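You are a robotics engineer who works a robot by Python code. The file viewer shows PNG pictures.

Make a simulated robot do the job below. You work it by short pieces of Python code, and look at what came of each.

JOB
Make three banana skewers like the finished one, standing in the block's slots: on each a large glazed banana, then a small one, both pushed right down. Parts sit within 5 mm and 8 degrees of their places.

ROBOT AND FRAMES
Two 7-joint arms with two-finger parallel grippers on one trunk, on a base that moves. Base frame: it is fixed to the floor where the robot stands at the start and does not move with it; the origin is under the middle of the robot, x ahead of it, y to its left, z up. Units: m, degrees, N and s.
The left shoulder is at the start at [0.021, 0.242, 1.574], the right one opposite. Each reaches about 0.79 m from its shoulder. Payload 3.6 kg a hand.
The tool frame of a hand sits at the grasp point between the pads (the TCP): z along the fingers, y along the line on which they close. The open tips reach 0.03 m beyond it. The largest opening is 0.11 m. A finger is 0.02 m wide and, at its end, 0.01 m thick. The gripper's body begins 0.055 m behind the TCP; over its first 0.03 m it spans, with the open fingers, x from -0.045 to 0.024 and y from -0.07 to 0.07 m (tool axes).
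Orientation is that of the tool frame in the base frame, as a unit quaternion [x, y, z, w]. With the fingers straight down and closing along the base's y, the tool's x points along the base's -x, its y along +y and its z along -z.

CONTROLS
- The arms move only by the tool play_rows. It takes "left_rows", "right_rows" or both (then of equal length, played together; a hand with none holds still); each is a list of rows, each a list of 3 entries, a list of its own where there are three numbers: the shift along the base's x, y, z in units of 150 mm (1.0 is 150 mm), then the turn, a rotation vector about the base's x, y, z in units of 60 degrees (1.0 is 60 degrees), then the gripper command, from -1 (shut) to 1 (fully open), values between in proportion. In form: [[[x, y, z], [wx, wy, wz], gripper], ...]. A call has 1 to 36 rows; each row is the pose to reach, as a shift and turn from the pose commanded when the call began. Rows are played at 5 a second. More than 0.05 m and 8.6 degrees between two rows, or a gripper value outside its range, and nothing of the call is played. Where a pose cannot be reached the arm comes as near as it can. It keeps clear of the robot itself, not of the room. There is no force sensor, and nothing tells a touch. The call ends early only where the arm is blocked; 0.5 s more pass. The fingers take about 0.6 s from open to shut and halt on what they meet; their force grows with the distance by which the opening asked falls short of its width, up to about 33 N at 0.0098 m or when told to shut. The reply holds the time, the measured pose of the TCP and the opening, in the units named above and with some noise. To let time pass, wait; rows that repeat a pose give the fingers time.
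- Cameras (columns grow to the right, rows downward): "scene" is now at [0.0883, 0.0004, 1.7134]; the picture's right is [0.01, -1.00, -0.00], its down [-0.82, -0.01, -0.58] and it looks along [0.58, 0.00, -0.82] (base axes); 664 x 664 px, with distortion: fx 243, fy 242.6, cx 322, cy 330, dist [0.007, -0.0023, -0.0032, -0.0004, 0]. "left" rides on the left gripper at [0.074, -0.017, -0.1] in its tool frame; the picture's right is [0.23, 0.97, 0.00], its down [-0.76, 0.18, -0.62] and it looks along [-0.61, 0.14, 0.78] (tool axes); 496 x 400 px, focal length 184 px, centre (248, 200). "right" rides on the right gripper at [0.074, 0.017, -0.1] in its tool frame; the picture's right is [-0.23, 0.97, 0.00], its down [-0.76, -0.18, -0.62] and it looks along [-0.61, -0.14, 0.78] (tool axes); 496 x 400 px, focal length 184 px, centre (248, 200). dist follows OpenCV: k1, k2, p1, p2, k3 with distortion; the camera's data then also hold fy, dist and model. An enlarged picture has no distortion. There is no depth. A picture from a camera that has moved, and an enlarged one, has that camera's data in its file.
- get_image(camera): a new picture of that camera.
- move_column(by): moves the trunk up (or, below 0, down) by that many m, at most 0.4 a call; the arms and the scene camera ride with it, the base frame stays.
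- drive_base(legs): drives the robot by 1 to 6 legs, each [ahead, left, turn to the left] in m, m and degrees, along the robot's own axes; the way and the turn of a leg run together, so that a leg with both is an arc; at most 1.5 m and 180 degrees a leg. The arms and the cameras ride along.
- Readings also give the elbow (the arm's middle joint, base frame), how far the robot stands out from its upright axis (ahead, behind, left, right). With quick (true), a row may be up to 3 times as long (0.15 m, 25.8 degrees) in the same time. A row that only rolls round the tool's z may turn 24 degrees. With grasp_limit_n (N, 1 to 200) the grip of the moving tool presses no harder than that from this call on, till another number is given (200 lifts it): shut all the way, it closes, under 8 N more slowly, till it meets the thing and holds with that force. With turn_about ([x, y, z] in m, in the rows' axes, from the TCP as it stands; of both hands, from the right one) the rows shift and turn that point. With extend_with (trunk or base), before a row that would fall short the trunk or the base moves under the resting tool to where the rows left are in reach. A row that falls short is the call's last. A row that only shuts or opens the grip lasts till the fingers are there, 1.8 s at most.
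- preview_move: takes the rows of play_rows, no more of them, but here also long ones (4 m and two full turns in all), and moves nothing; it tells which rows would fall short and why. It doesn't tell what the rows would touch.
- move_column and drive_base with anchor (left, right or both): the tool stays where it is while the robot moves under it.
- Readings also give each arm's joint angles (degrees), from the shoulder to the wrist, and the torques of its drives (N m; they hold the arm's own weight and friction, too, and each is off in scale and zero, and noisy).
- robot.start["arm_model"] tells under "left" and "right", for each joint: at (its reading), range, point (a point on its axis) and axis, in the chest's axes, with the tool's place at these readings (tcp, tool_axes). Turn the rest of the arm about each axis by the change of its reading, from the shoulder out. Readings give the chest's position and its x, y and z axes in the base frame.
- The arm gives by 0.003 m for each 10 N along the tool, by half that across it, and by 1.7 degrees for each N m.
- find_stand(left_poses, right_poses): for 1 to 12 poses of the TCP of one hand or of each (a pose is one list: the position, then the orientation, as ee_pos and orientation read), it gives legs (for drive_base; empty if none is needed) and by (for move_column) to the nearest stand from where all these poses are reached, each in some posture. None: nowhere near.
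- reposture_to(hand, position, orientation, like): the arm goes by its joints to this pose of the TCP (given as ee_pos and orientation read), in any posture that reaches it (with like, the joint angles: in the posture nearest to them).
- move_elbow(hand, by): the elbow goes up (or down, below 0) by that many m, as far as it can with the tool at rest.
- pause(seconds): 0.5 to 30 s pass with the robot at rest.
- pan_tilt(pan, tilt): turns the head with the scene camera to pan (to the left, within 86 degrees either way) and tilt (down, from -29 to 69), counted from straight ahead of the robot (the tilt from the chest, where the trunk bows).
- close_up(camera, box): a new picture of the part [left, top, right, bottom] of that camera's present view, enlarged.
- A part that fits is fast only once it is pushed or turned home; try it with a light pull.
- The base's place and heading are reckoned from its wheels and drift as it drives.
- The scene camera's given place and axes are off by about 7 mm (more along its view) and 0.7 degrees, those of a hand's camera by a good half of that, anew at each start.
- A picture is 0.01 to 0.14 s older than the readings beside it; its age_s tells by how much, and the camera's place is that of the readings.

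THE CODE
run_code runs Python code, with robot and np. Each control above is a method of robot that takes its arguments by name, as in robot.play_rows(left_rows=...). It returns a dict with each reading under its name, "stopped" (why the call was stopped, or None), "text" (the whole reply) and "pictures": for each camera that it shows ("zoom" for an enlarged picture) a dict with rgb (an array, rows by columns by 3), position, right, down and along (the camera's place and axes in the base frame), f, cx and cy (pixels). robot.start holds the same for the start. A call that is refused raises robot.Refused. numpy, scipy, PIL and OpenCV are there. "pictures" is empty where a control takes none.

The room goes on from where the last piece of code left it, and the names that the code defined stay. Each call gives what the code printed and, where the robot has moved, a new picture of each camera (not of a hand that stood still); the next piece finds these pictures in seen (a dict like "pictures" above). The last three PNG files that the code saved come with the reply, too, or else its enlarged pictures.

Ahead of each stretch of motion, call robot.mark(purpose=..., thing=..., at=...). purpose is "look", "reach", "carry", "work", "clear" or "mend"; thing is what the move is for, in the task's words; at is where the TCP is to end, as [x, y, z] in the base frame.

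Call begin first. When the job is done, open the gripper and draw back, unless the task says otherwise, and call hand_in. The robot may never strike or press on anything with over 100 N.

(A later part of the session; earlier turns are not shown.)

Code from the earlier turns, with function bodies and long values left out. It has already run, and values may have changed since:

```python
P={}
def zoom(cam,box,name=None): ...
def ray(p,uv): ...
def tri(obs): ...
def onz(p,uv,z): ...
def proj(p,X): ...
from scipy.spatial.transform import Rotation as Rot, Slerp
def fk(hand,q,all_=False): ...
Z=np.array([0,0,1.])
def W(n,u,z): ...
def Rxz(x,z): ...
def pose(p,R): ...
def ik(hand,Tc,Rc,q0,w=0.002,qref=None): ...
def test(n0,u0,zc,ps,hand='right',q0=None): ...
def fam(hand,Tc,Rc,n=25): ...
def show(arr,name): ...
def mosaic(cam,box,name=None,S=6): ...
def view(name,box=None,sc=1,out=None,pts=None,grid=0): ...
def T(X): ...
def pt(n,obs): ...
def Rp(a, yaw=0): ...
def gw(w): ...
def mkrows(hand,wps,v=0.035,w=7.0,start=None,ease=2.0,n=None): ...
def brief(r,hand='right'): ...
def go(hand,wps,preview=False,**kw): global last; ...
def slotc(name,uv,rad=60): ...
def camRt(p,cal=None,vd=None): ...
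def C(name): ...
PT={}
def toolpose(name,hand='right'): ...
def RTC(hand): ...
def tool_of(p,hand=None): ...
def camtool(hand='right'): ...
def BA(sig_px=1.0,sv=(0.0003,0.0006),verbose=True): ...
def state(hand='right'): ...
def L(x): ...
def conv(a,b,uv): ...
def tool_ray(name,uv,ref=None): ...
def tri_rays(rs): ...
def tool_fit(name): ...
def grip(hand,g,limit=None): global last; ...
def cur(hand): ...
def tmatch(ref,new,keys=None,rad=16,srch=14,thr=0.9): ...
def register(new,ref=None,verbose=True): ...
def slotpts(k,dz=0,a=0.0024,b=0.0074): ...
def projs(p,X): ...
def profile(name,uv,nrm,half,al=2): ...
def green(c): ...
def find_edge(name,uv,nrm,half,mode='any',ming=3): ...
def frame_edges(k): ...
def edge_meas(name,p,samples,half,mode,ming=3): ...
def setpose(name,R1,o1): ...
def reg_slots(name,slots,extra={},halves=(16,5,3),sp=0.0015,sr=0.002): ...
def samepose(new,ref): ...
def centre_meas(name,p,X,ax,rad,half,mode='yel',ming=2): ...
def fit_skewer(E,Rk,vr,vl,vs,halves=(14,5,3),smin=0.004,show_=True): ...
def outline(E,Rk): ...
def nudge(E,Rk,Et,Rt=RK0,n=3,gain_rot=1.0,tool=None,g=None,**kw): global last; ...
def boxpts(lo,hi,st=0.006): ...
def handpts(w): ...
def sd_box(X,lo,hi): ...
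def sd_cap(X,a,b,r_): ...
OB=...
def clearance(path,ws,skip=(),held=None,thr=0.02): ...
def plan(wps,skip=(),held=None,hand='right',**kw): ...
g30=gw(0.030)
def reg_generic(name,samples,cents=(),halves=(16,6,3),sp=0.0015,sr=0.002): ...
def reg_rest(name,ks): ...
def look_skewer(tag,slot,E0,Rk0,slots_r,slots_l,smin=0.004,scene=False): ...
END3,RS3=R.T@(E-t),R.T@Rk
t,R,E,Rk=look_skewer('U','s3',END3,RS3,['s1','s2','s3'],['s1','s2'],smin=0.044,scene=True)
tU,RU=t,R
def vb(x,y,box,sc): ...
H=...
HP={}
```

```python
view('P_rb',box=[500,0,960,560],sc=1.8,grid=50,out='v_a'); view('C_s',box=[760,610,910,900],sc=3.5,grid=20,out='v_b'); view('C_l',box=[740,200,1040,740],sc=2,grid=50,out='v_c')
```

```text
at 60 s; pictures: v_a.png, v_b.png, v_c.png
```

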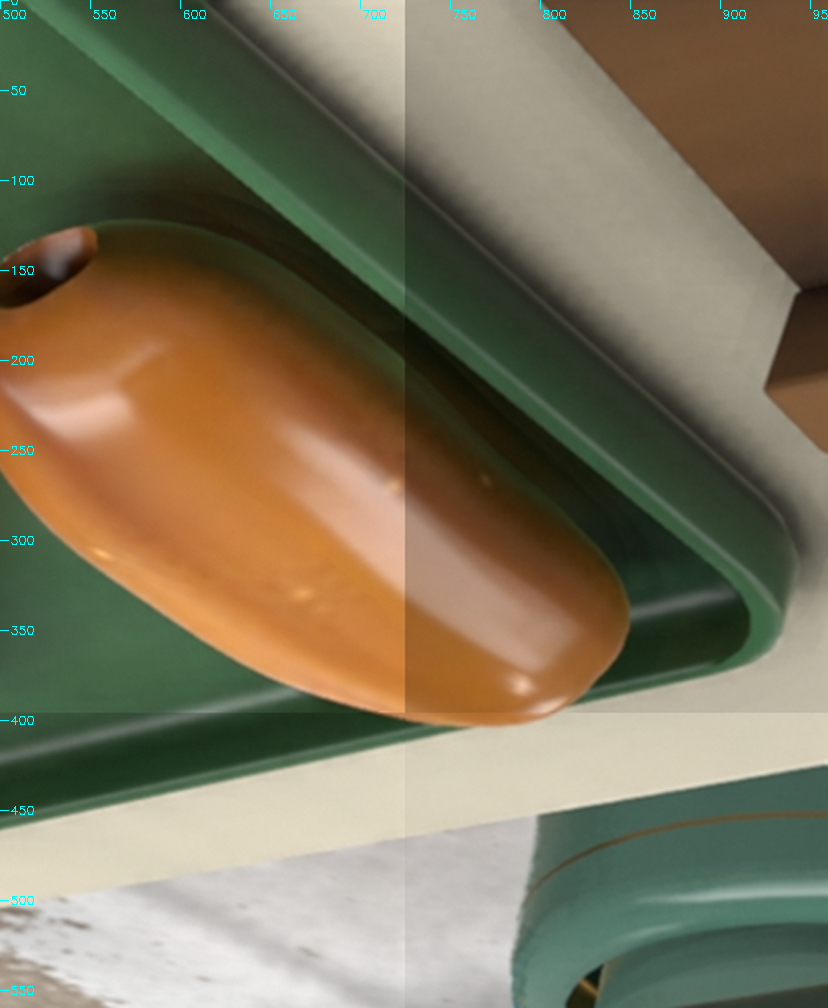

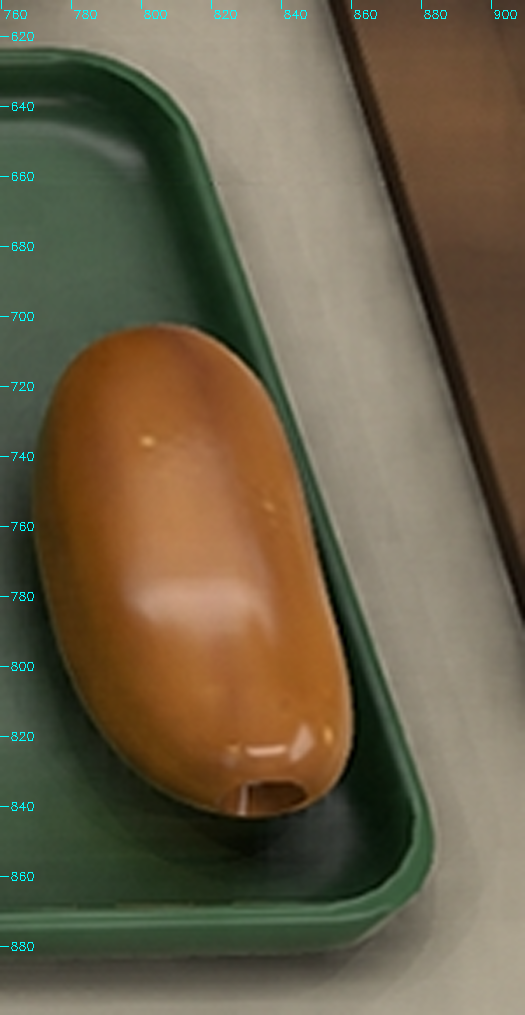

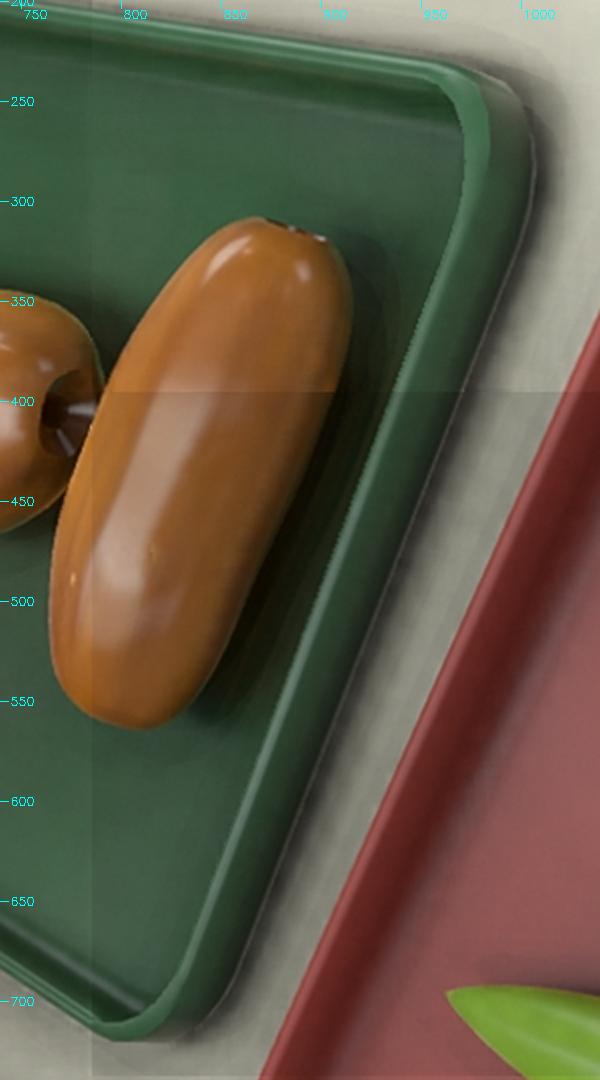

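```python
for z in [0.786,0.788,0.790,0.792,0.794]:
    print(z,'R inner(P_rb)',[T(onz(C('P_rb'),vb(*uv,(500,0),1.8),z))[:2] for uv in [(200,145),(650,510)]],'R outer(C_s)',[T(onz(C('C_s'),vb(*uv,(760,610),3.5),z))[:2] for uv in [(235,235),(400,700)]],
      'L inner(C_l)',[T(onz(C('C_l'),vb(*uv,(740,200),2),z))[:2] for uv in [(410,345),(215,865)]])
print('left outer C_s',[T(onz(C('C_s'),uv,0.79)) for uv in [(51,700),(48,850)]])
print('far outer C_s',[T(onz(C('C_s'),uv,0.79)) for uv in [(200,635),(500,629),(750,625)]],'near',[T(onz(C('C_s'),uv,0.79)) for uv in [(200,886),(800,872)]])
# side outline of each banana at its middle, from the head camera's high view and the hand's view
def ban_edge(name,X,ax,side,half=14):
    p=C(name); a,b,c=projs(p,[X,X+ax*1e-3,X+side*1e-3]); t=(b-a)/np.linalg.norm(b-a); n_=np.array([-t[1],t[0]]); n_*=np.sign(n_@(c-a))
    return find_edge(name,a,n_,half,'ban',3)
def ban_offsets(name,A,B,ss,r0=0.017,half=14):
    """signed distances of the two outline edges from the bore's axis (A->B), across the line of sight"""
    p=C(name); ax=(B-A)/np.linalg.norm(B-A); out=[]
    for s_ in ss:
        X=(A+B)/2+ax*s_; d=X-p['position']; d/=np.linalg.norm(d); side=np.cross(d,ax); side/=np.linalg.norm(side); row=[]
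        for sg in(-1,1):
            e=ban_edge(name,X+side*sg*r0,ax,side*sg,half)
            if e is None: row.append(np.nan); continue
            o,dd=ray(p,e); nn=np.cross(dd,ax); nn/=np.linalg.norm(nn); row.append((o-X)@nn)
        out.append(row)
    return np.array(out)
for k in ['S1','L1','S2','L2','L3','S3']:
    for v in ['B_s','A_r','B_r']:
        o=ban_offsets(v,HP[k+'a'],HP[k+'b'],[-0.02,-0.01,0,0.01,0.02]); print(k,v,'left',np.round(o[:,0]*1e3,1),'right',np.round(o[:,1]*1e3,1))
```

```text
0.786 R inner(P_rb) [array([0.6583, 0.2444]), array([0.6053, 0.2418])] R outer(C_s) [array([0.6816, 0.2342]), array([0.6146, 0.2307])] L inner(C_l) [array([0.597 , 0.5713]), array([0.664 , 0.5739])]
0.788 R inner(P_rb) [array([0.6595, 0.2422]), array([0.6073, 0.2396])] R outer(C_s) [array([0.6803, 0.2353]), array([0.6135, 0.2318])] L inner(C_l) [array([0.5969, 0.5734]), array([0.6633, 0.5759])]
0.79 R inner(P_rb) [array([0.6608, 0.24  ]), array([0.6094, 0.2374])] R outer(C_s) [array([0.679 , 0.2364]), array([0.6124, 0.2329])] L inner(C_l) [array([0.5968, 0.5754]), array([0.6627, 0.5779])]
0.792 R inner(P_rb) [array([0.662 , 0.2378]), array([0.6114, 0.2353])] R outer(C_s) [array([0.6776, 0.2375]), array([0.6113, 0.234 ])] L inner(C_l) [array([0.5966, 0.5774]), array([0.662 , 0.5799])]
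0.794 R inner(P_rb) [array([0.6633, 0.2355]), array([0.6135, 0.2331])] R outer(C_s) [array([0.6763, 0.2386]), array([0.6102, 0.2351])] L inner(C_l) [array([0.5965, 0.5795]), array([0.6613, 0.5819])]
left outer C_s [array([0.6593, 0.5815, 0.79  ]), array([0.5866, 0.5784, 0.79  ])]
far outer C_s [array([0.6955, 0.5161, 0.79  ]), array([0.7019, 0.3795, 0.79  ]), array([0.7066, 0.2647, 0.79  ])] near [array([0.5718, 0.5159, 0.79  ]), array([0.583 , 0.2709, 0.79  ])]
S1 B_s left [-12.3 -12.7 -12.3 -12.  -11.6] right [14.5 17.4 18.4 18.2 16.1]
S1 A_r left [nan nan nan nan nan] right [15.9 18.2 19.1 19.2 17.1]
S1 B_r left [-12.9 -13.  -12.3 -12.    nan] right [14.7 17.2 17.8 17.6 15.3]
L1 B_s left [-20.1 -20.9 -20.9 -20.3 -19.7] right [13.2 13.3 13.2 13.5 13.7]
L1 A_r left [-19.3 -20.1 -20.2 -19.6 -19. ] right [14.2 14.3 14.  14.3 14.5]
L1 B_r left [-19.8 -20.6 -20.5 -20.2 -19.3] right [14.2 14.2 13.9 14.1 14.1]
S2 B_s left [-12.  -12.5 -12.3 -12.2 -11.5] right [14.9 17.5 18.  17.8 15.4]
S2 A_r left [  nan -11.7   nan   nan   nan] right [15.5 18.  18.6 18.4 16.3]
S2 B_r left [  nan   nan -13.7   nan   nan] right [15.5 17.5 18.  18.  15.8]
L2 B_s left [-13.9 -13.6 -13.1 -13.2 -13.1] right [19.9 20.7 21.1 21.  20.2]
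L2 A_r left [-13.5 -13.2 -12.7 -12.7 -12.6] right [20.3 20.9 21.3 21.4 20.5]
L2 B_r left [-13.7 -13.5 -13.1 -13.1 -12.8] right [19.6 20.5 21.2 21.6 20.8]
L3 B_s left [-14.4 -14.2 -13.8 -13.8 -13.6] right [18.7 19.6 20.4 20.8 20.1]
L3 A_r left [-13.8 -13.5 -13.3 -13.3 -13. ] right [19.5 20.5 21.3 21.6 20.8]
L3 B_r left [-14.5 -14.1 -13.9 -13.8 -13.6] right [19.4 19.9 20.8 21.  20.2]
S3 B_s left [-15.5 -17.8 -18.  -17.1 -14.5] right [12.1 12.7 12.9 13.3 12.8]
S3 A_r left [-15.2 -17.4 -17.5 -16.6 -14. ] right [12.8 13.3 13.5 13.9 13.4]
S3 B_r left [-14.2 -17.1 -17.5 -17.3 -14.9] right [13.2 13.3 13.2 13.5 12.8]
at 60 s; pictures: none, as the robot has not moved
```

```python
OB['sk3']=('c',(0.779,0.2912,0.83),(0.779,0.2912,1.03),0.003)
CONV=dict(S1=1,L1=-1,S2=1,L2=1,L3=1,S3=-1)   # convex side: +1 = right of a->b
BL=lambda k: 0.0862 if k[0]=='L' else 0.0625
def bgeom(k):
    a,b=HP[k+'a'].copy(),HP[k+'b'].copy(); a[2]=b[2]=0.798; ax=(b-a)/np.linalg.norm(b-a); rt=np.cross(ax,Z)
    return (a+b)/2+rt*CONV[k]*(0.0037 if k[0]=='L' else 0.00275),ax,rt
for k in CONV:
    c_,ax,rt=bgeom(k); r_=0.0172 if k[0]=='L' else 0.0155; h=BL(k)/2-r_+0.002; OB[k]=('c',T(c_-ax*h),T(c_+ax*h),r_)
OB['tray']=('b',(0.57,0.232,0.77),(0.707,0.582,0.7825))
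OB['rimR']=('c',(0.59,0.2338,0.79),(0.70,0.2395,0.79),0.0017); OB['rimL']=('c',(0.575,0.5772,0.79),(0.69,0.5817,0.79),0.0017)
OB['rimF']=('c',(0.6913,0.57,0.79),(0.7062,0.245,0.79),0.0017); OB['rimN']=('c',(0.5705,0.57,0.79),(0.5855,0.245,0.79),0.0017)
def grasp_pose(k,tipz):
    c_,ax,rt=bgeom(k); Rg=Rxz(ax,-Z); p=c_-Rg@[0.0005,0.0004,0]; p[2]=tipz+0.0288; return p,Rg
t,R=tU-Z*0.0005,RU
GB,RB=grasp_pose('L3',0.787); g48=gw(0.048); print(T(GB))
robot.mark(purpose="clear",thing="third skewer",at=L(t-R[:,2]*0.035))
grip('right',g30)
wps=[(t-R[:,2]*0.035+Z*0.004,R,g30),(W(0.665,0.305,0.895),Rp(50,-18),g48),(GB+Z*0.05,Rp(86,-40),g48),(GB+Z*0.025,RB,g48),(GB,RB,g48)]
path=plan(wps,v=0.03,w=7,start=(t,R))
```

```text
[0.6322 0.3254 0.8158]
t 60.8 stopped None tcp [0.7553 0.2929 0.862 ] x [ 0.2586 -0.0012  0.966 ] z [ 0.966  -0.0003 -0.2586] w 0.0302 q [25.9, 35.0, -42.4, 98.2, -19.0, -48.1, -92.3] tau [12.91, 3.96, 4.14, 7.0, -0.6, -0.08, -0.18] chest [0.2122 0.5266 1.1936]
clearance: {'fing-table': (0.0068, 16), 'fing-block': (0.0128, 0), 'fing-L3': (0.0064, 15), 'fing-S3': (0.0145, 16), 'fing-sk3': (0.011, 0), 'fing-tray': (0.0043, 16), 'fing-rimN': (0.0171, 16)}
17 rows: every row is in reach
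at 61 s; pictures: scene, right
```

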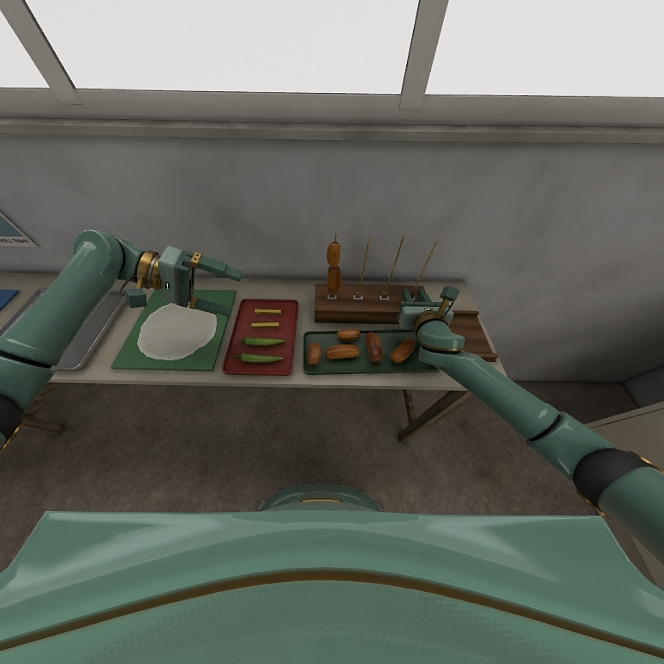

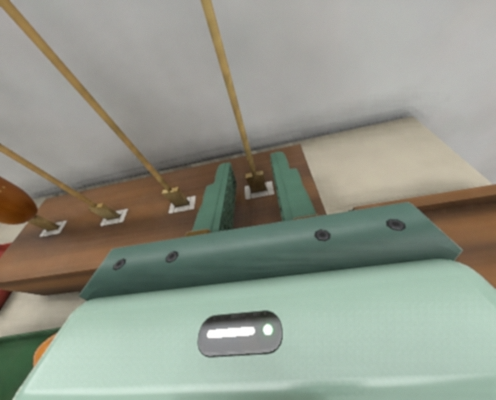

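```python
BIAS=W(0.0015,-0.0005,0.001)
wps=[wps[0]]+[(p+BIAS,R_,g) for p,R_,g in wps[1:]]
robot.mark(purpose="reach",thing="large banana",at=L(GB))
go('right',wps,v=0.03,w=7,start=(t,R),ease=2.5); state()
mosaic('right',[195,90,315,240],'V_r'); mosaic('scene',[365,300,460,385],'V_s'); mosaic('left',[200,35,282,120],'V_l')
view('V_r');view('V_s',sc=2);view('V_l',sc=2)
```

```text
t 65.7 stopped None tcp [0.6321 0.3255 0.818 ] x [ 0.7508 -0.6606 -0.0024] z [-0.0043 -0.0013 -1.    ] w 0.048 q [43.1, 31.7, -45.9, 97.7, 90.7, -125.5, -50.4] tau [14.34, 3.07, 4.67, 5.71, -0.16, -0.04, -0.03] chest [0.2138 0.5256 1.1933]
cam-tool [0.6322 0.3258 0.8187] x [ 0.7507 -0.6606 -0.0058] y [-0.6606 -0.7507  0.0044] z [-0.0073  0.0005 -1.    ]
at 66 s; pictures: scene, right, v_V_r.png, v_V_s.png, v_V_l.png
```

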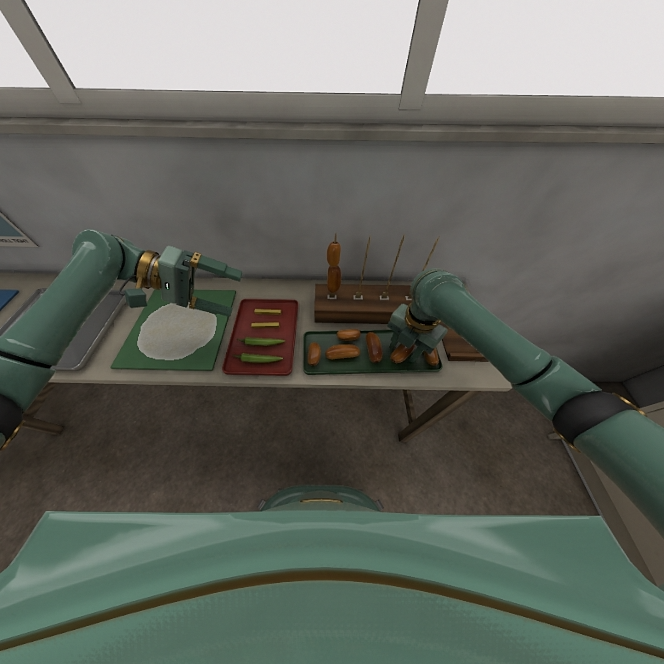

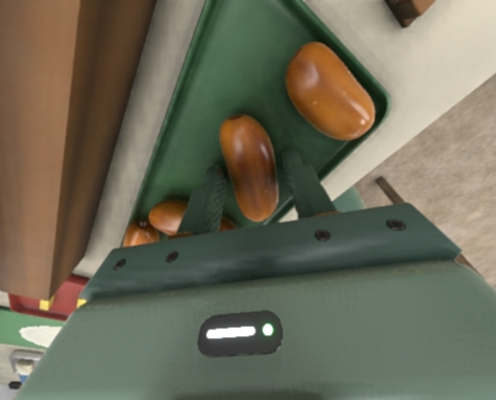

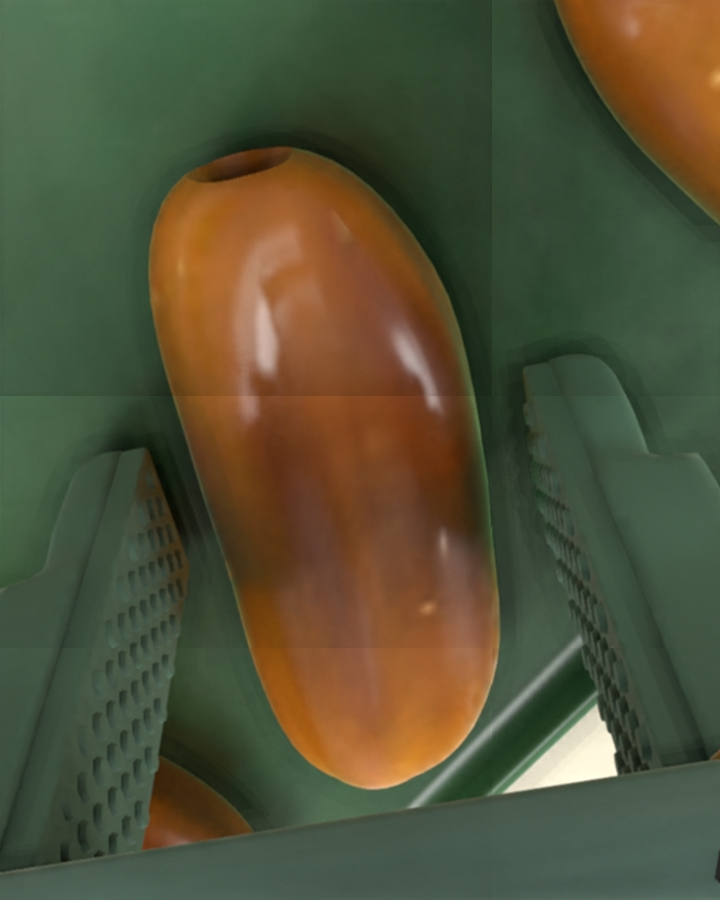

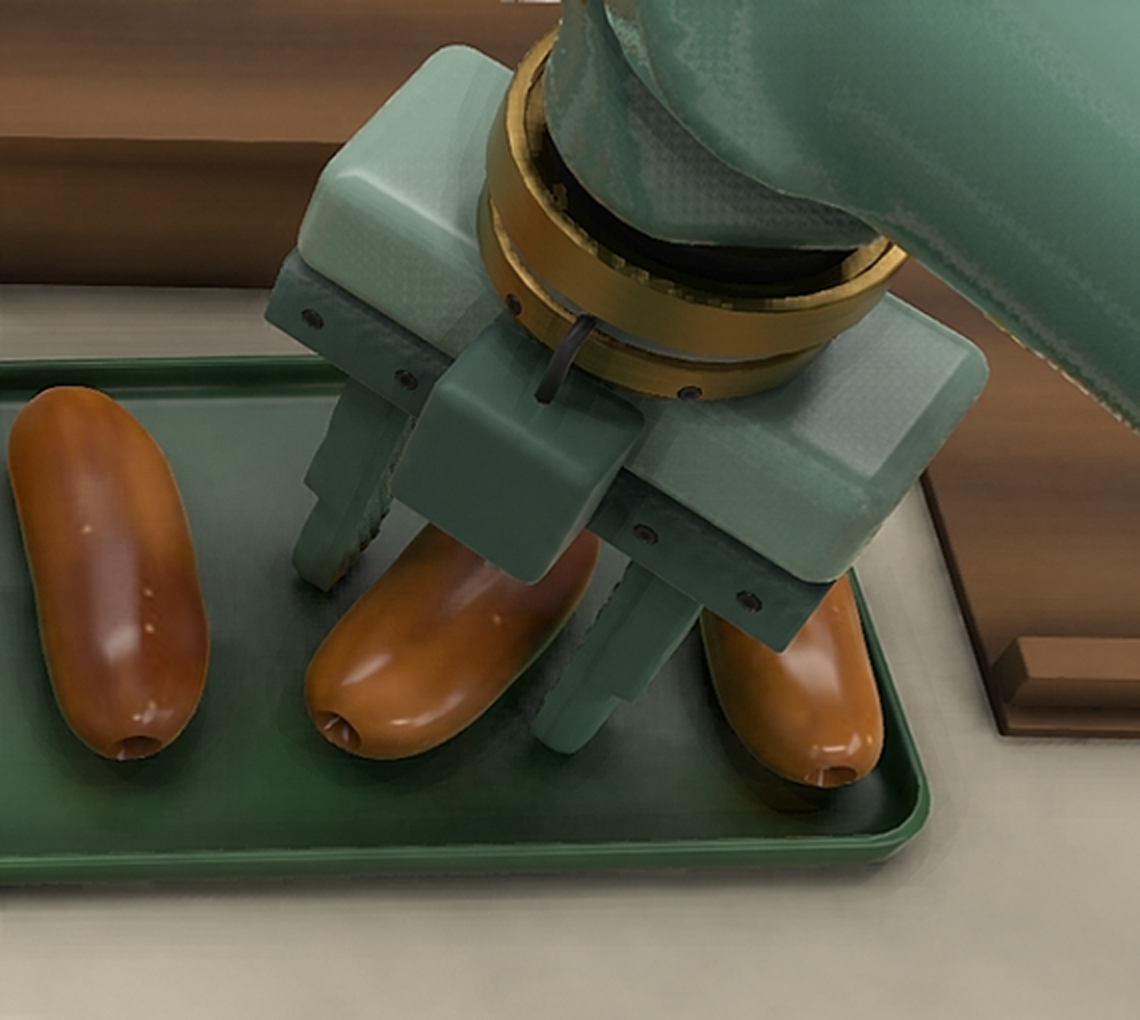

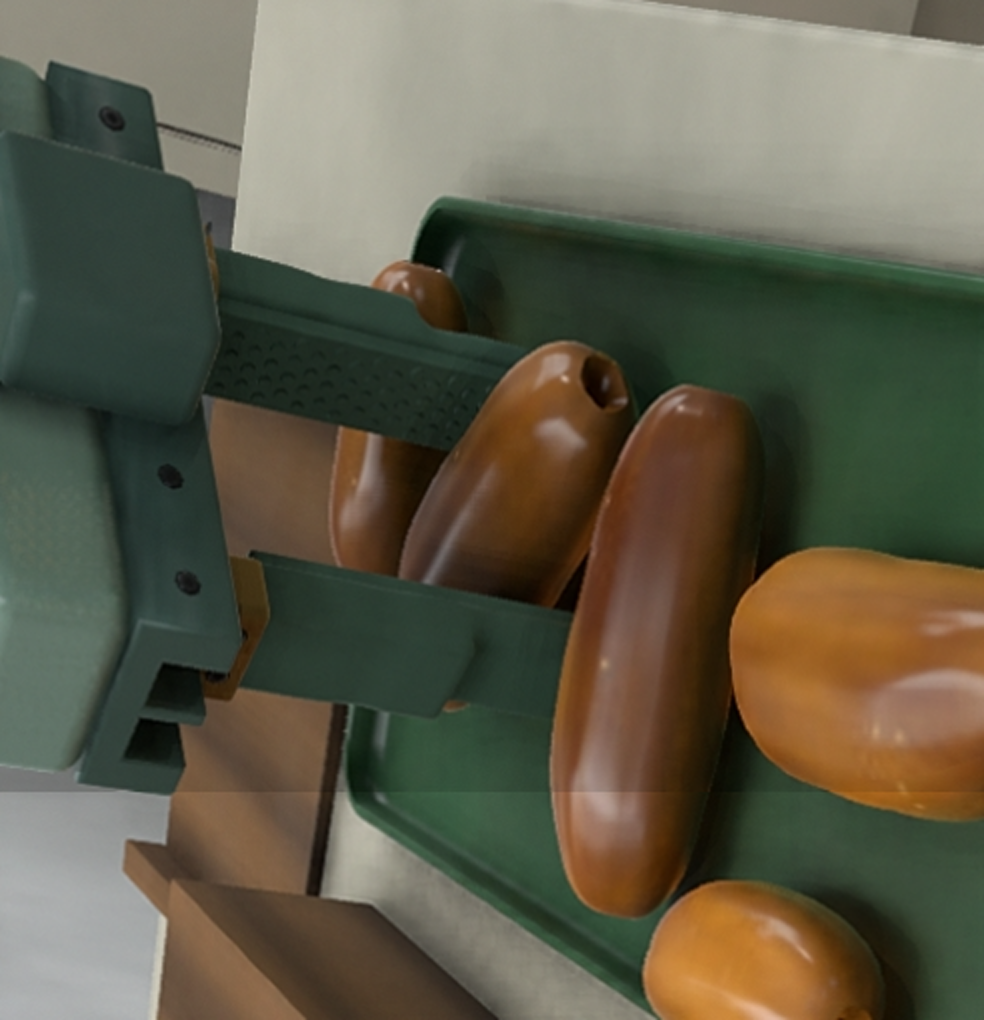

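```python
grip('right',-1,limit=16); state()
mosaic('right',[195,90,315,240],'W_r'); mosaic('scene',[365,300,460,385],'W_s'); mosaic('left',[200,35,282,120],'W_l')
def blend(a,b,out,sc=1,box=None):
    A=P[a]['rgb'].astype(float); B_=P[b]['rgb'].astype(float); P['_t']=dict(rgb=np.stack([A[...,0],B_[...,0],B_[...,0]],-1).astype(np.uint8)); view('_t',box=box,sc=sc,out=out)
view('W_r',grid=50,sc=1.2); blend('V_s','W_s','v_b',sc=4,box=[120,220,340,400]); blend('V_l','W_l','v_c',sc=4,box=[170,140,370,380])
```

```text
t 66.8 stopped None tcp [0.6311 0.3236 0.8175] x [ 0.7478 -0.6639 -0.0057] z [-0.0082 -0.0006 -1.    ] w 0.0308 q [43.2, 31.7, -46.0, 97.5, 90.8, -125.5, -50.1] tau [13.04, 2.81, 3.87, 5.15, 0.01, 0.07, -0.08] chest [0.2138 0.5255 1.1934]
cam-tool [0.6325 0.3246 0.8185] x [ 0.7463 -0.6656 -0.006 ] y [-0.6655 -0.7464  0.0054] z [-0.008  -0.0001 -1.    ]
at 67 s; pictures: scene, right, v_W_r.png, v_b.png, v_c.png
```

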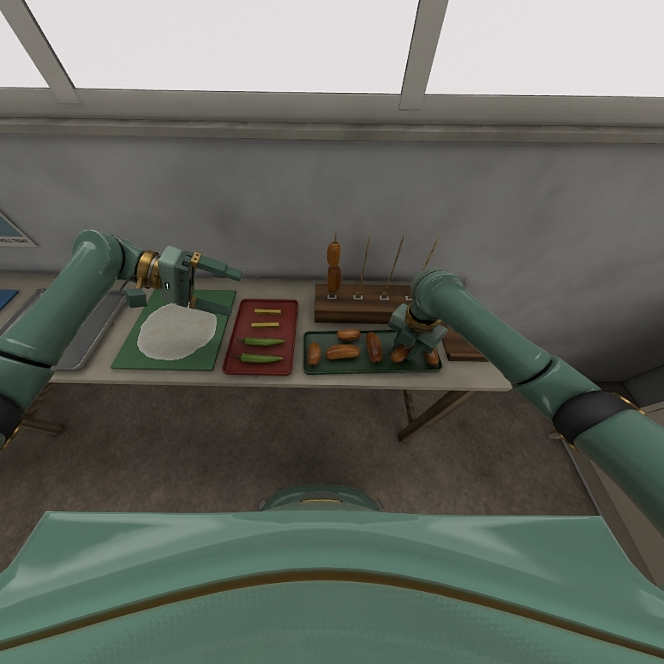

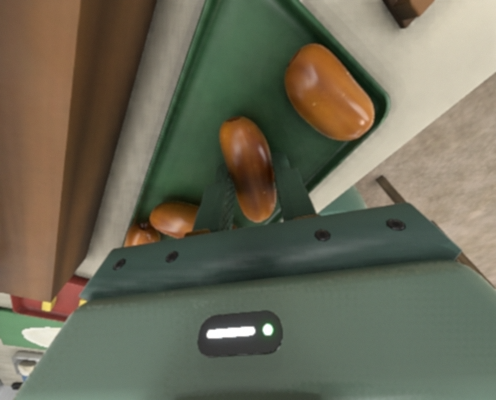

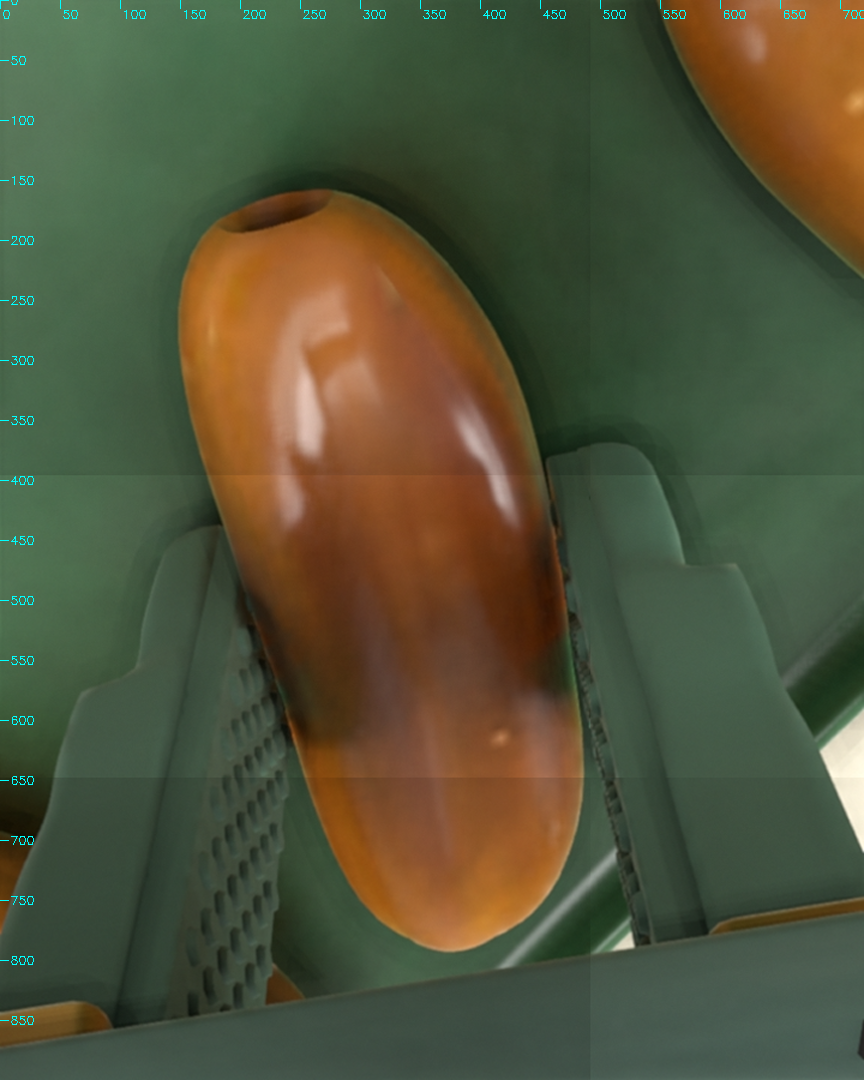

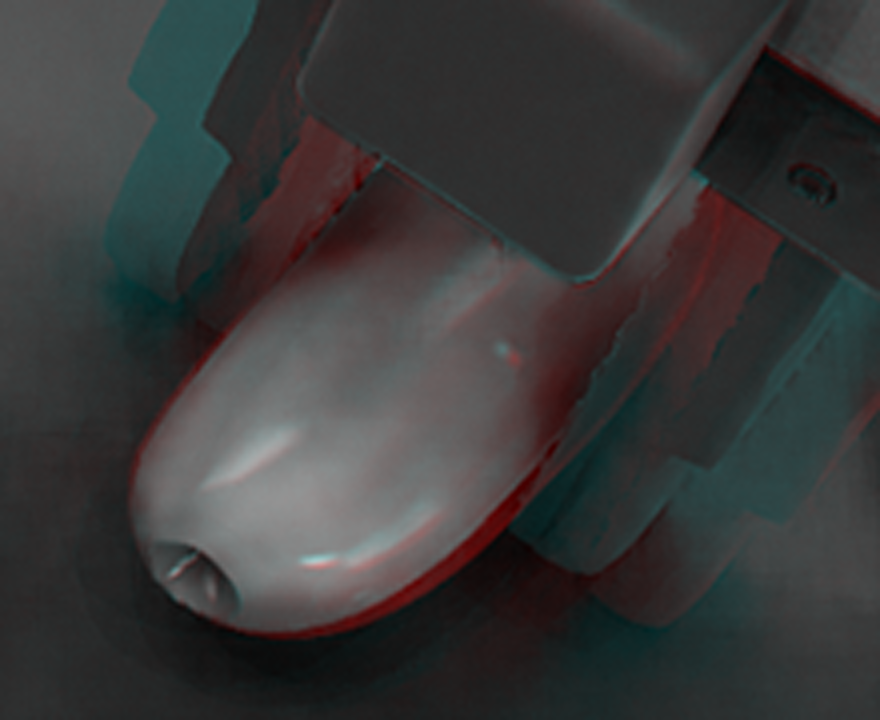

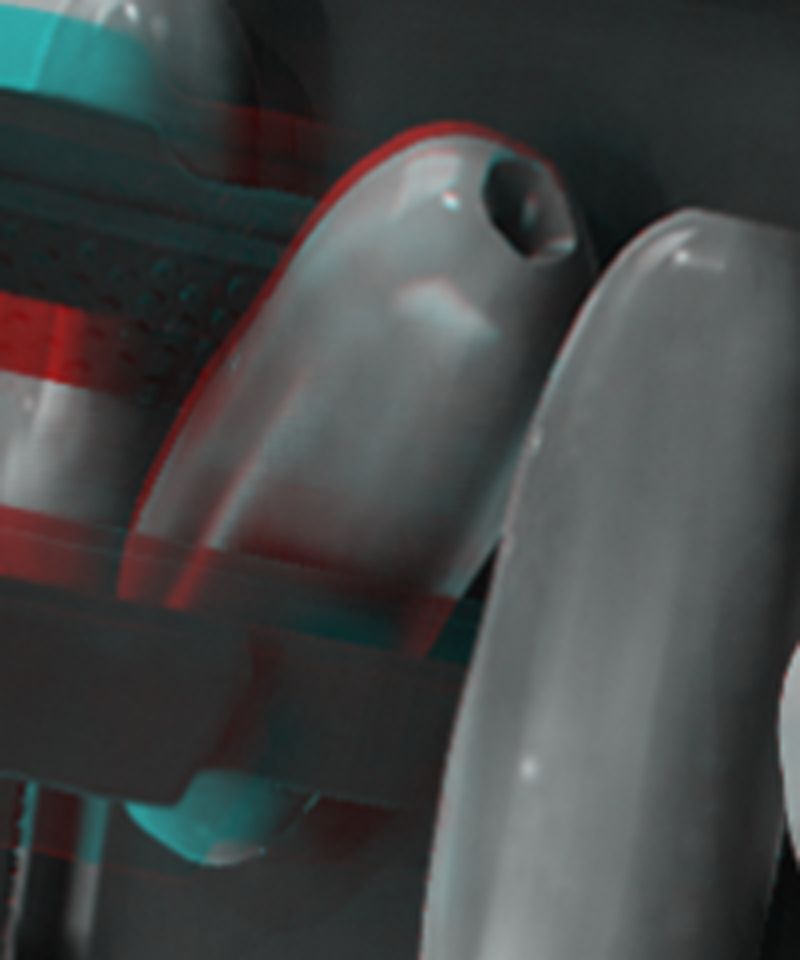

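```python
def find_tip(name,base,tip,half=14):
    """fit the shaft's centre line in a picture and find its tip; returns two image points on it (low, tip)"""
    p=C(name); ax=(tip-base)/np.linalg.norm(tip-base); pts=[]
    for s_ in np.arange(0.016,0.06,0.003):
        m=centre_meas(name,p,tip-ax*s_,ax,0.002,half)
        if m: pts.append(m[1])
    pts=np.array(pts); a=proj(p,tip); c=pts.mean(0); d=np.linalg.svd(pts-c)[2][0]; d*=np.sign(d@(a-c))
    e=find_edge(name,c+d*((a-c)@d),d,12,'yel',0.6)
    return e if e is not None else c+d*((a-c)@d)
TIP={k:PT['s%d'%k]+Z*0.195 for k in(1,2,3)}
def tips(tag,ks=(1,2,3)):
    mosaic('scene',[305,215,460,330],tag+'_s'); mosaic('left',[120,100,290,200],tag+'_l'); register(tag+'_s',verbose=False); register(tag+'_l',verbose=False)
    for k in ks:
        ob=[(C(v),find_tip(v,PT['s%d'%k],TIP[k])) for v in(tag+'_s',tag+'_l')]; X,e=tri(ob); TIP[k]=X; print('tip',k,T(X),e,'lean mm',T(X-PT['s%d'%k])*1e3)
    view(tag+'_s',pts=[proj(C(tag+'_s'),TIP[k]) for k in ks],out='v_a'); view(tag+'_l',pts=[proj(C(tag+'_l'),TIP[k]) for k in ks],out='v_b')
tips('X')
t,R=cur('right'); print(T(t))
o,d=tool_ray('W_r',(230,175.5)); zb=t[2]-0.798; Bh=o+d*(zb-o[2])/d[2]; Ah=R.T@(HP['L3a']-t); print('in hand',Ah,Bh,np.linalg.norm(Ah-Bh))
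o,d=tool_ray('V_r',(240,164)); t0_,R0_=tool_of('V_r'); print('before',o+d*(t0_[2]-0.798-o[2])/d[2],R0_.T@(HP['L3b']-t0_),R0_.T@(HP['L3a']-t0_))
```

```text
tip 1 [0.7747 0.4359 1.03  ] [0.0003, 0.0003] lean mm [ -4.6174   0.2571 195.5813]
tip 2 [0.7792 0.3637 1.0301] [0.0004, 0.0004] lean mm [ -0.046    0.2559 195.6298]
tip 3 [0.775  0.2916 1.0301] [0.0003, 0.0003] lean mm [ -4.3263   0.408  195.5362]
[0.6318 0.3241 0.818 ]
in hand [-0.0427 -0.0047  0.02  ] [ 0.0428 -0.0033  0.02  ] 0.08550761442591975
before [ 0.0435 -0.002   0.0207] [ 0.0436 -0.0028  0.0204] [-0.0418 -0.0033  0.0207]
at 67 s; pictures: v_a.png, v_b.png
```

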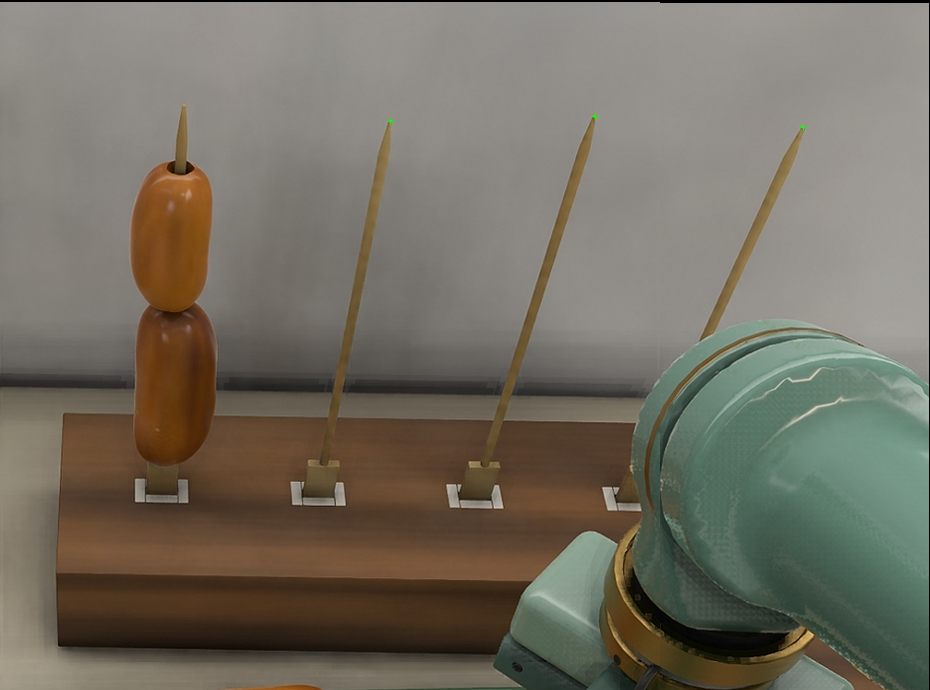

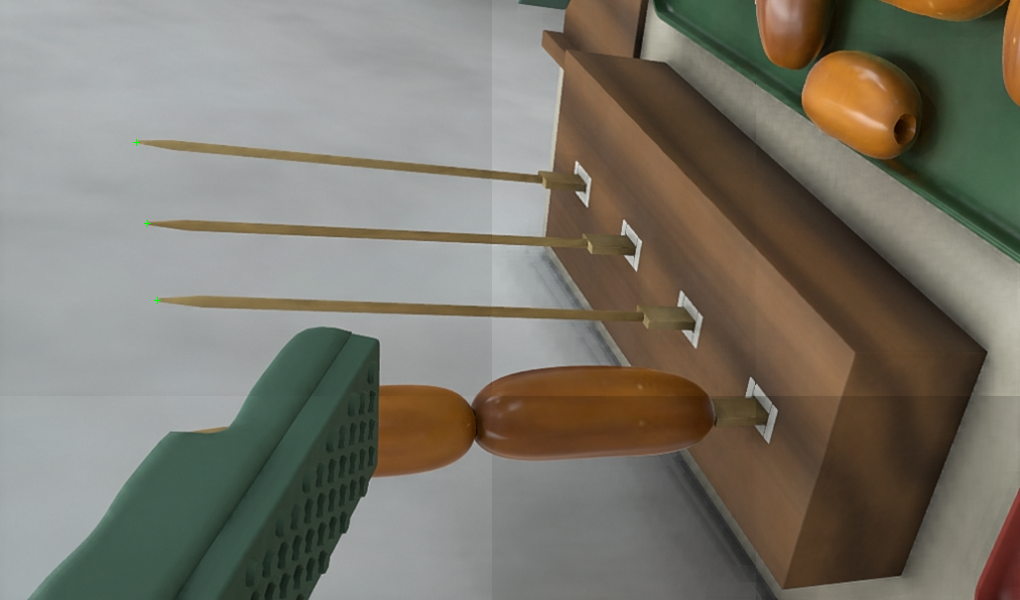

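```python
def align(u,v):
    u=u/np.linalg.norm(u); v=v/np.linalg.norm(v); c_=np.cross(u,v); s_=np.linalg.norm(c_)
    return np.eye(3) if s_<1e-9 else Rot.from_rotvec(c_/s_*np.arctan2(s_,u@v)).as_matrix()
def heldpts(Ah,Bh,r_=0.019):
    an=np.linspace(0,2*np.pi,12,endpoint=False); return np.array([Ah+(Bh-Ah)*s_+np.array([0,np.cos(a),np.sin(a)])*r_*(0.5 if s_ in(0,1) else 1) for s_ in(0,.15,.3,.5,.7,.85,1) for a in an])
def thread_pose(k,Ah,Bh,yaw,gap=0.008):
    ax=(TIP[k]-PT['s%d'%k]); ax/=np.linalg.norm(ax); ax=(ax+Z)/2
    R0=Rp(0,yaw); Rt=align(R0@(Bh-Ah),ax)@R0
    return TIP[k]+Z*gap-Rt@Ah,Rt
Ah=np.array([-0.0427,-0.0038,0.0195]); Bh=np.array([0.0428,-0.0033,0.0195])
pre,Rt=thread_pose(3,Ah,Bh,10); pre=pre+W(-0.002,0,0); print(T(pre))
del OB['L3']
wps=[(t+Z*0.05,Rp(88,-40),-1),(W(0.655,0.31,1.0),Rp(42,-14),-1),(W(0.72,0.29,1.095),Rp(6,7),-1),(pre+Z*0.01,Rt,-1),(pre,Rt,-1)]
plan(wps,held=heldpts(Ah,Bh),v=0.035,w=7,start=(t,R),ease=2.5)
```

```text
[0.7539 0.2848 1.0806]
clearance: {'fing-table': (0.0158, 0), 'fing-tray': (0.0133, 0), 'held-table': (0.0064, 0), 'held-L2': (0.0181, 0), 'held-S3': (0.0192, 0), 'held-sk3': (0.0061, 18), 'held-tray': (0.0039, 0), 'held-rimN': (0.0176, 0)}
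19 rows: every row is in reach
at 67 s; pictures: scene
```

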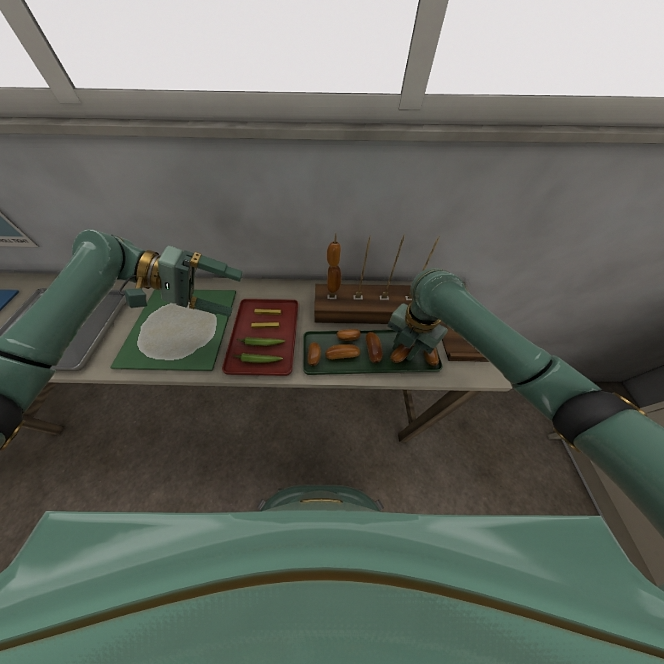

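```python
robot.mark(purpose="carry",thing="large banana",at=L(pre))
go('right',wps,v=0.035,w=7,start=(t,R),ease=2.5,grasp_limit_n=11); state()
def look3(tag):
    mosaic('scene',[305,170,500,330],tag+'_s'); mosaic('left',[60,85,290,200],tag+'_l'); mosaic('right',[195,90,315,240],tag+'_r'); register(tag+'_s',verbose=False); register(tag+'_l',verbose=False)
look3('Y'); view('Y_s',grid=50); view('Y_l',grid=50); view('Y_r',grid=50)
```

```text
t 71.0 stopped None tcp [0.7544 0.2856 1.0794] x [-0.0107  0.0116  0.9999] z [0.9843 0.1763 0.0085] w 0.0309 q [48.7, 57.1, -52.7, 119.8, -5.5, -50.7, -85.8] tau [14.24, 4.17, 6.87, 3.69, -0.68, -0.28, -0.15] chest [0.2136 0.5254 1.1937]
cam-tool [0.7554 0.2846 1.0788] x [-0.0102  0.013   0.9999] y [ 0.1783 -0.9839  0.0146] z [0.9839 0.1785 0.0077]
at 71 s; pictures: scene, right, v_Y_s.png, v_Y_l.png, v_Y_r.png
```

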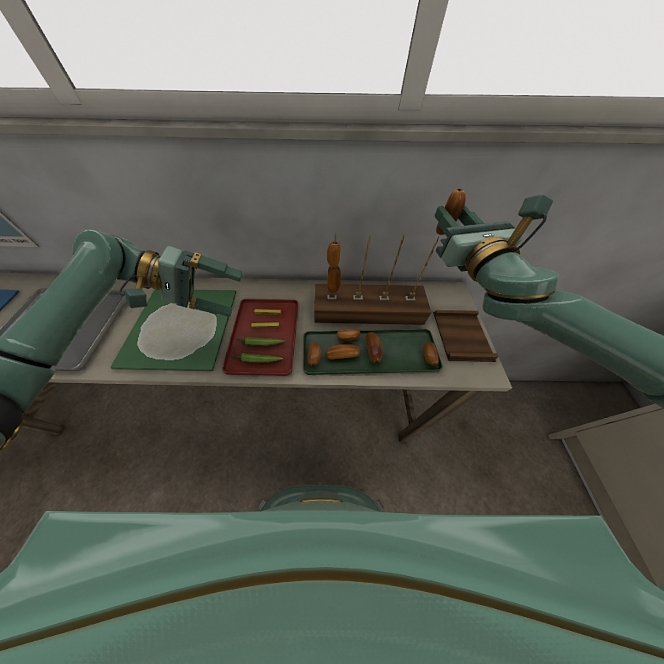

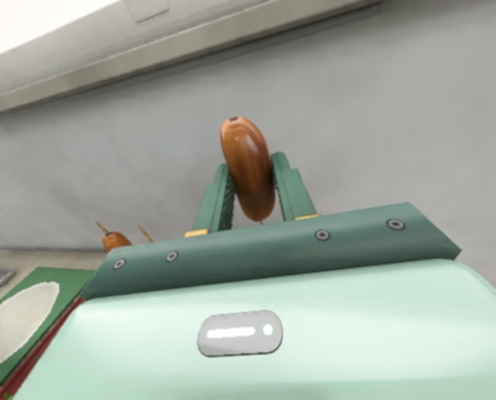

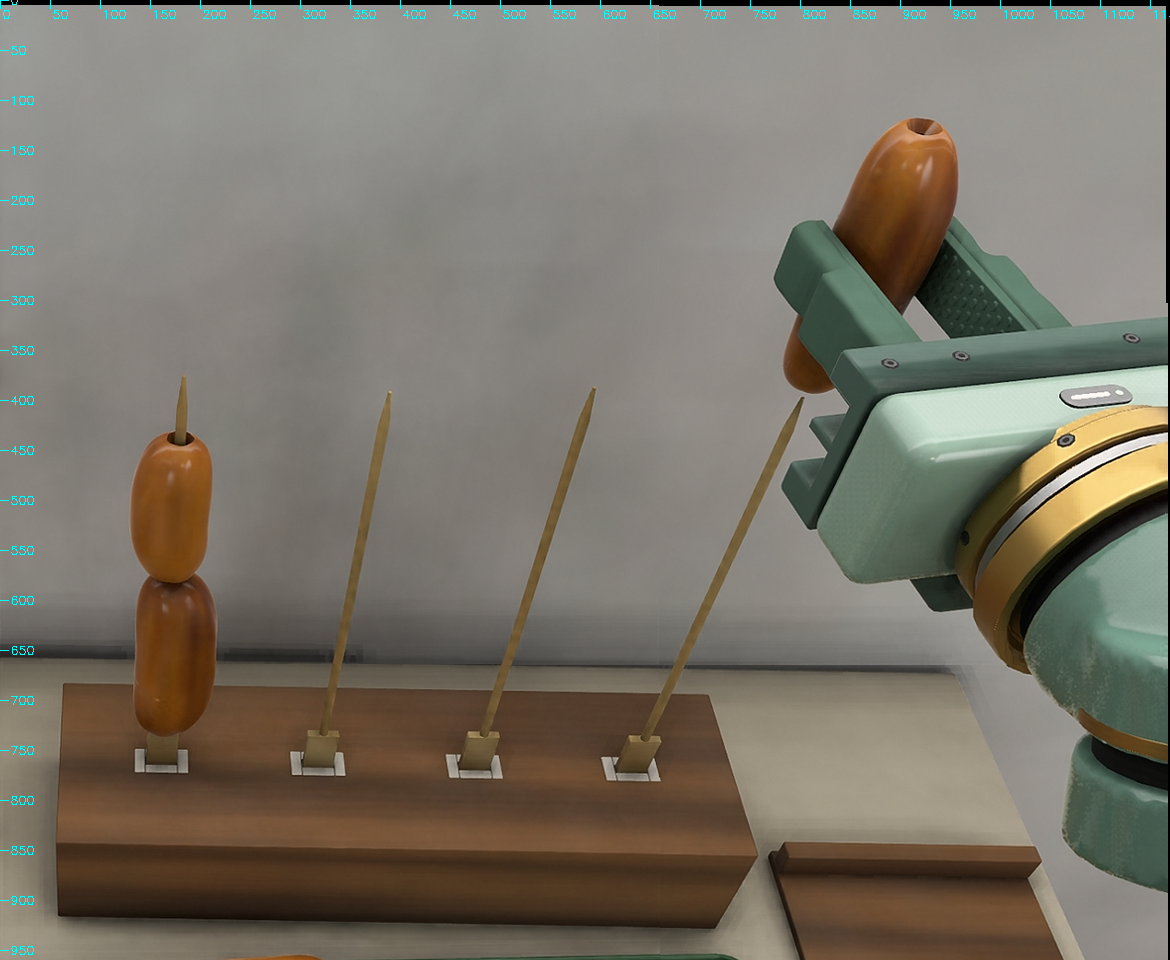

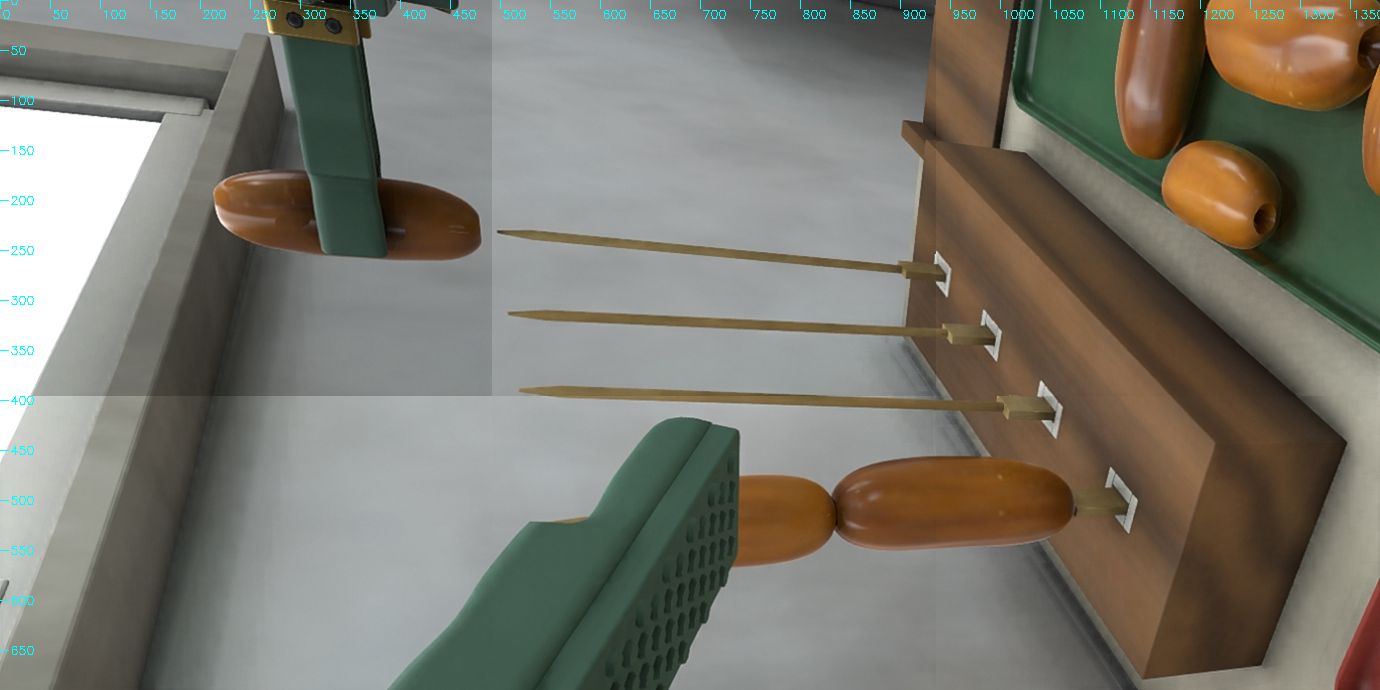

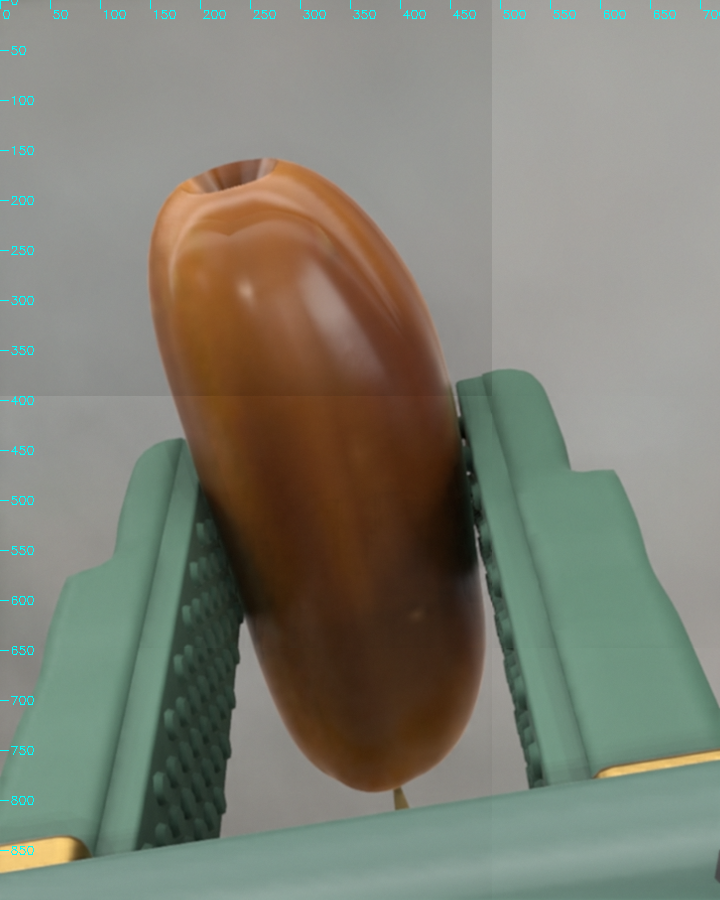

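```python
t,R=cur('right'); A0,B0=t+R@Ah,t+R@Bh; print(T(A0),T(B0),T(TIP[3]))
pp=[A0,B0,TIP[3]]
view('Y_l',box=[200,160,540,275],sc=4,grid=20,pts=projs(C('Y_l'),pp),out='v_a'); view('Y_s',box=[760,100,980,430],sc=3,grid=20,pts=projs(C('Y_s'),pp),out='v_b')
view('Y_r',box=[300,700,480,840],sc=4,grid=20,pts=projs(C('Y_r'),pp+[TIP[3]-Z*0.01]),out='v_c')
```

```text
[0.7739 0.2918 1.0365] [0.7731 0.2923 1.122 ] [0.775  0.2916 1.0301]
at 71 s; pictures: v_a.png, v_b.png, v_c.png
```

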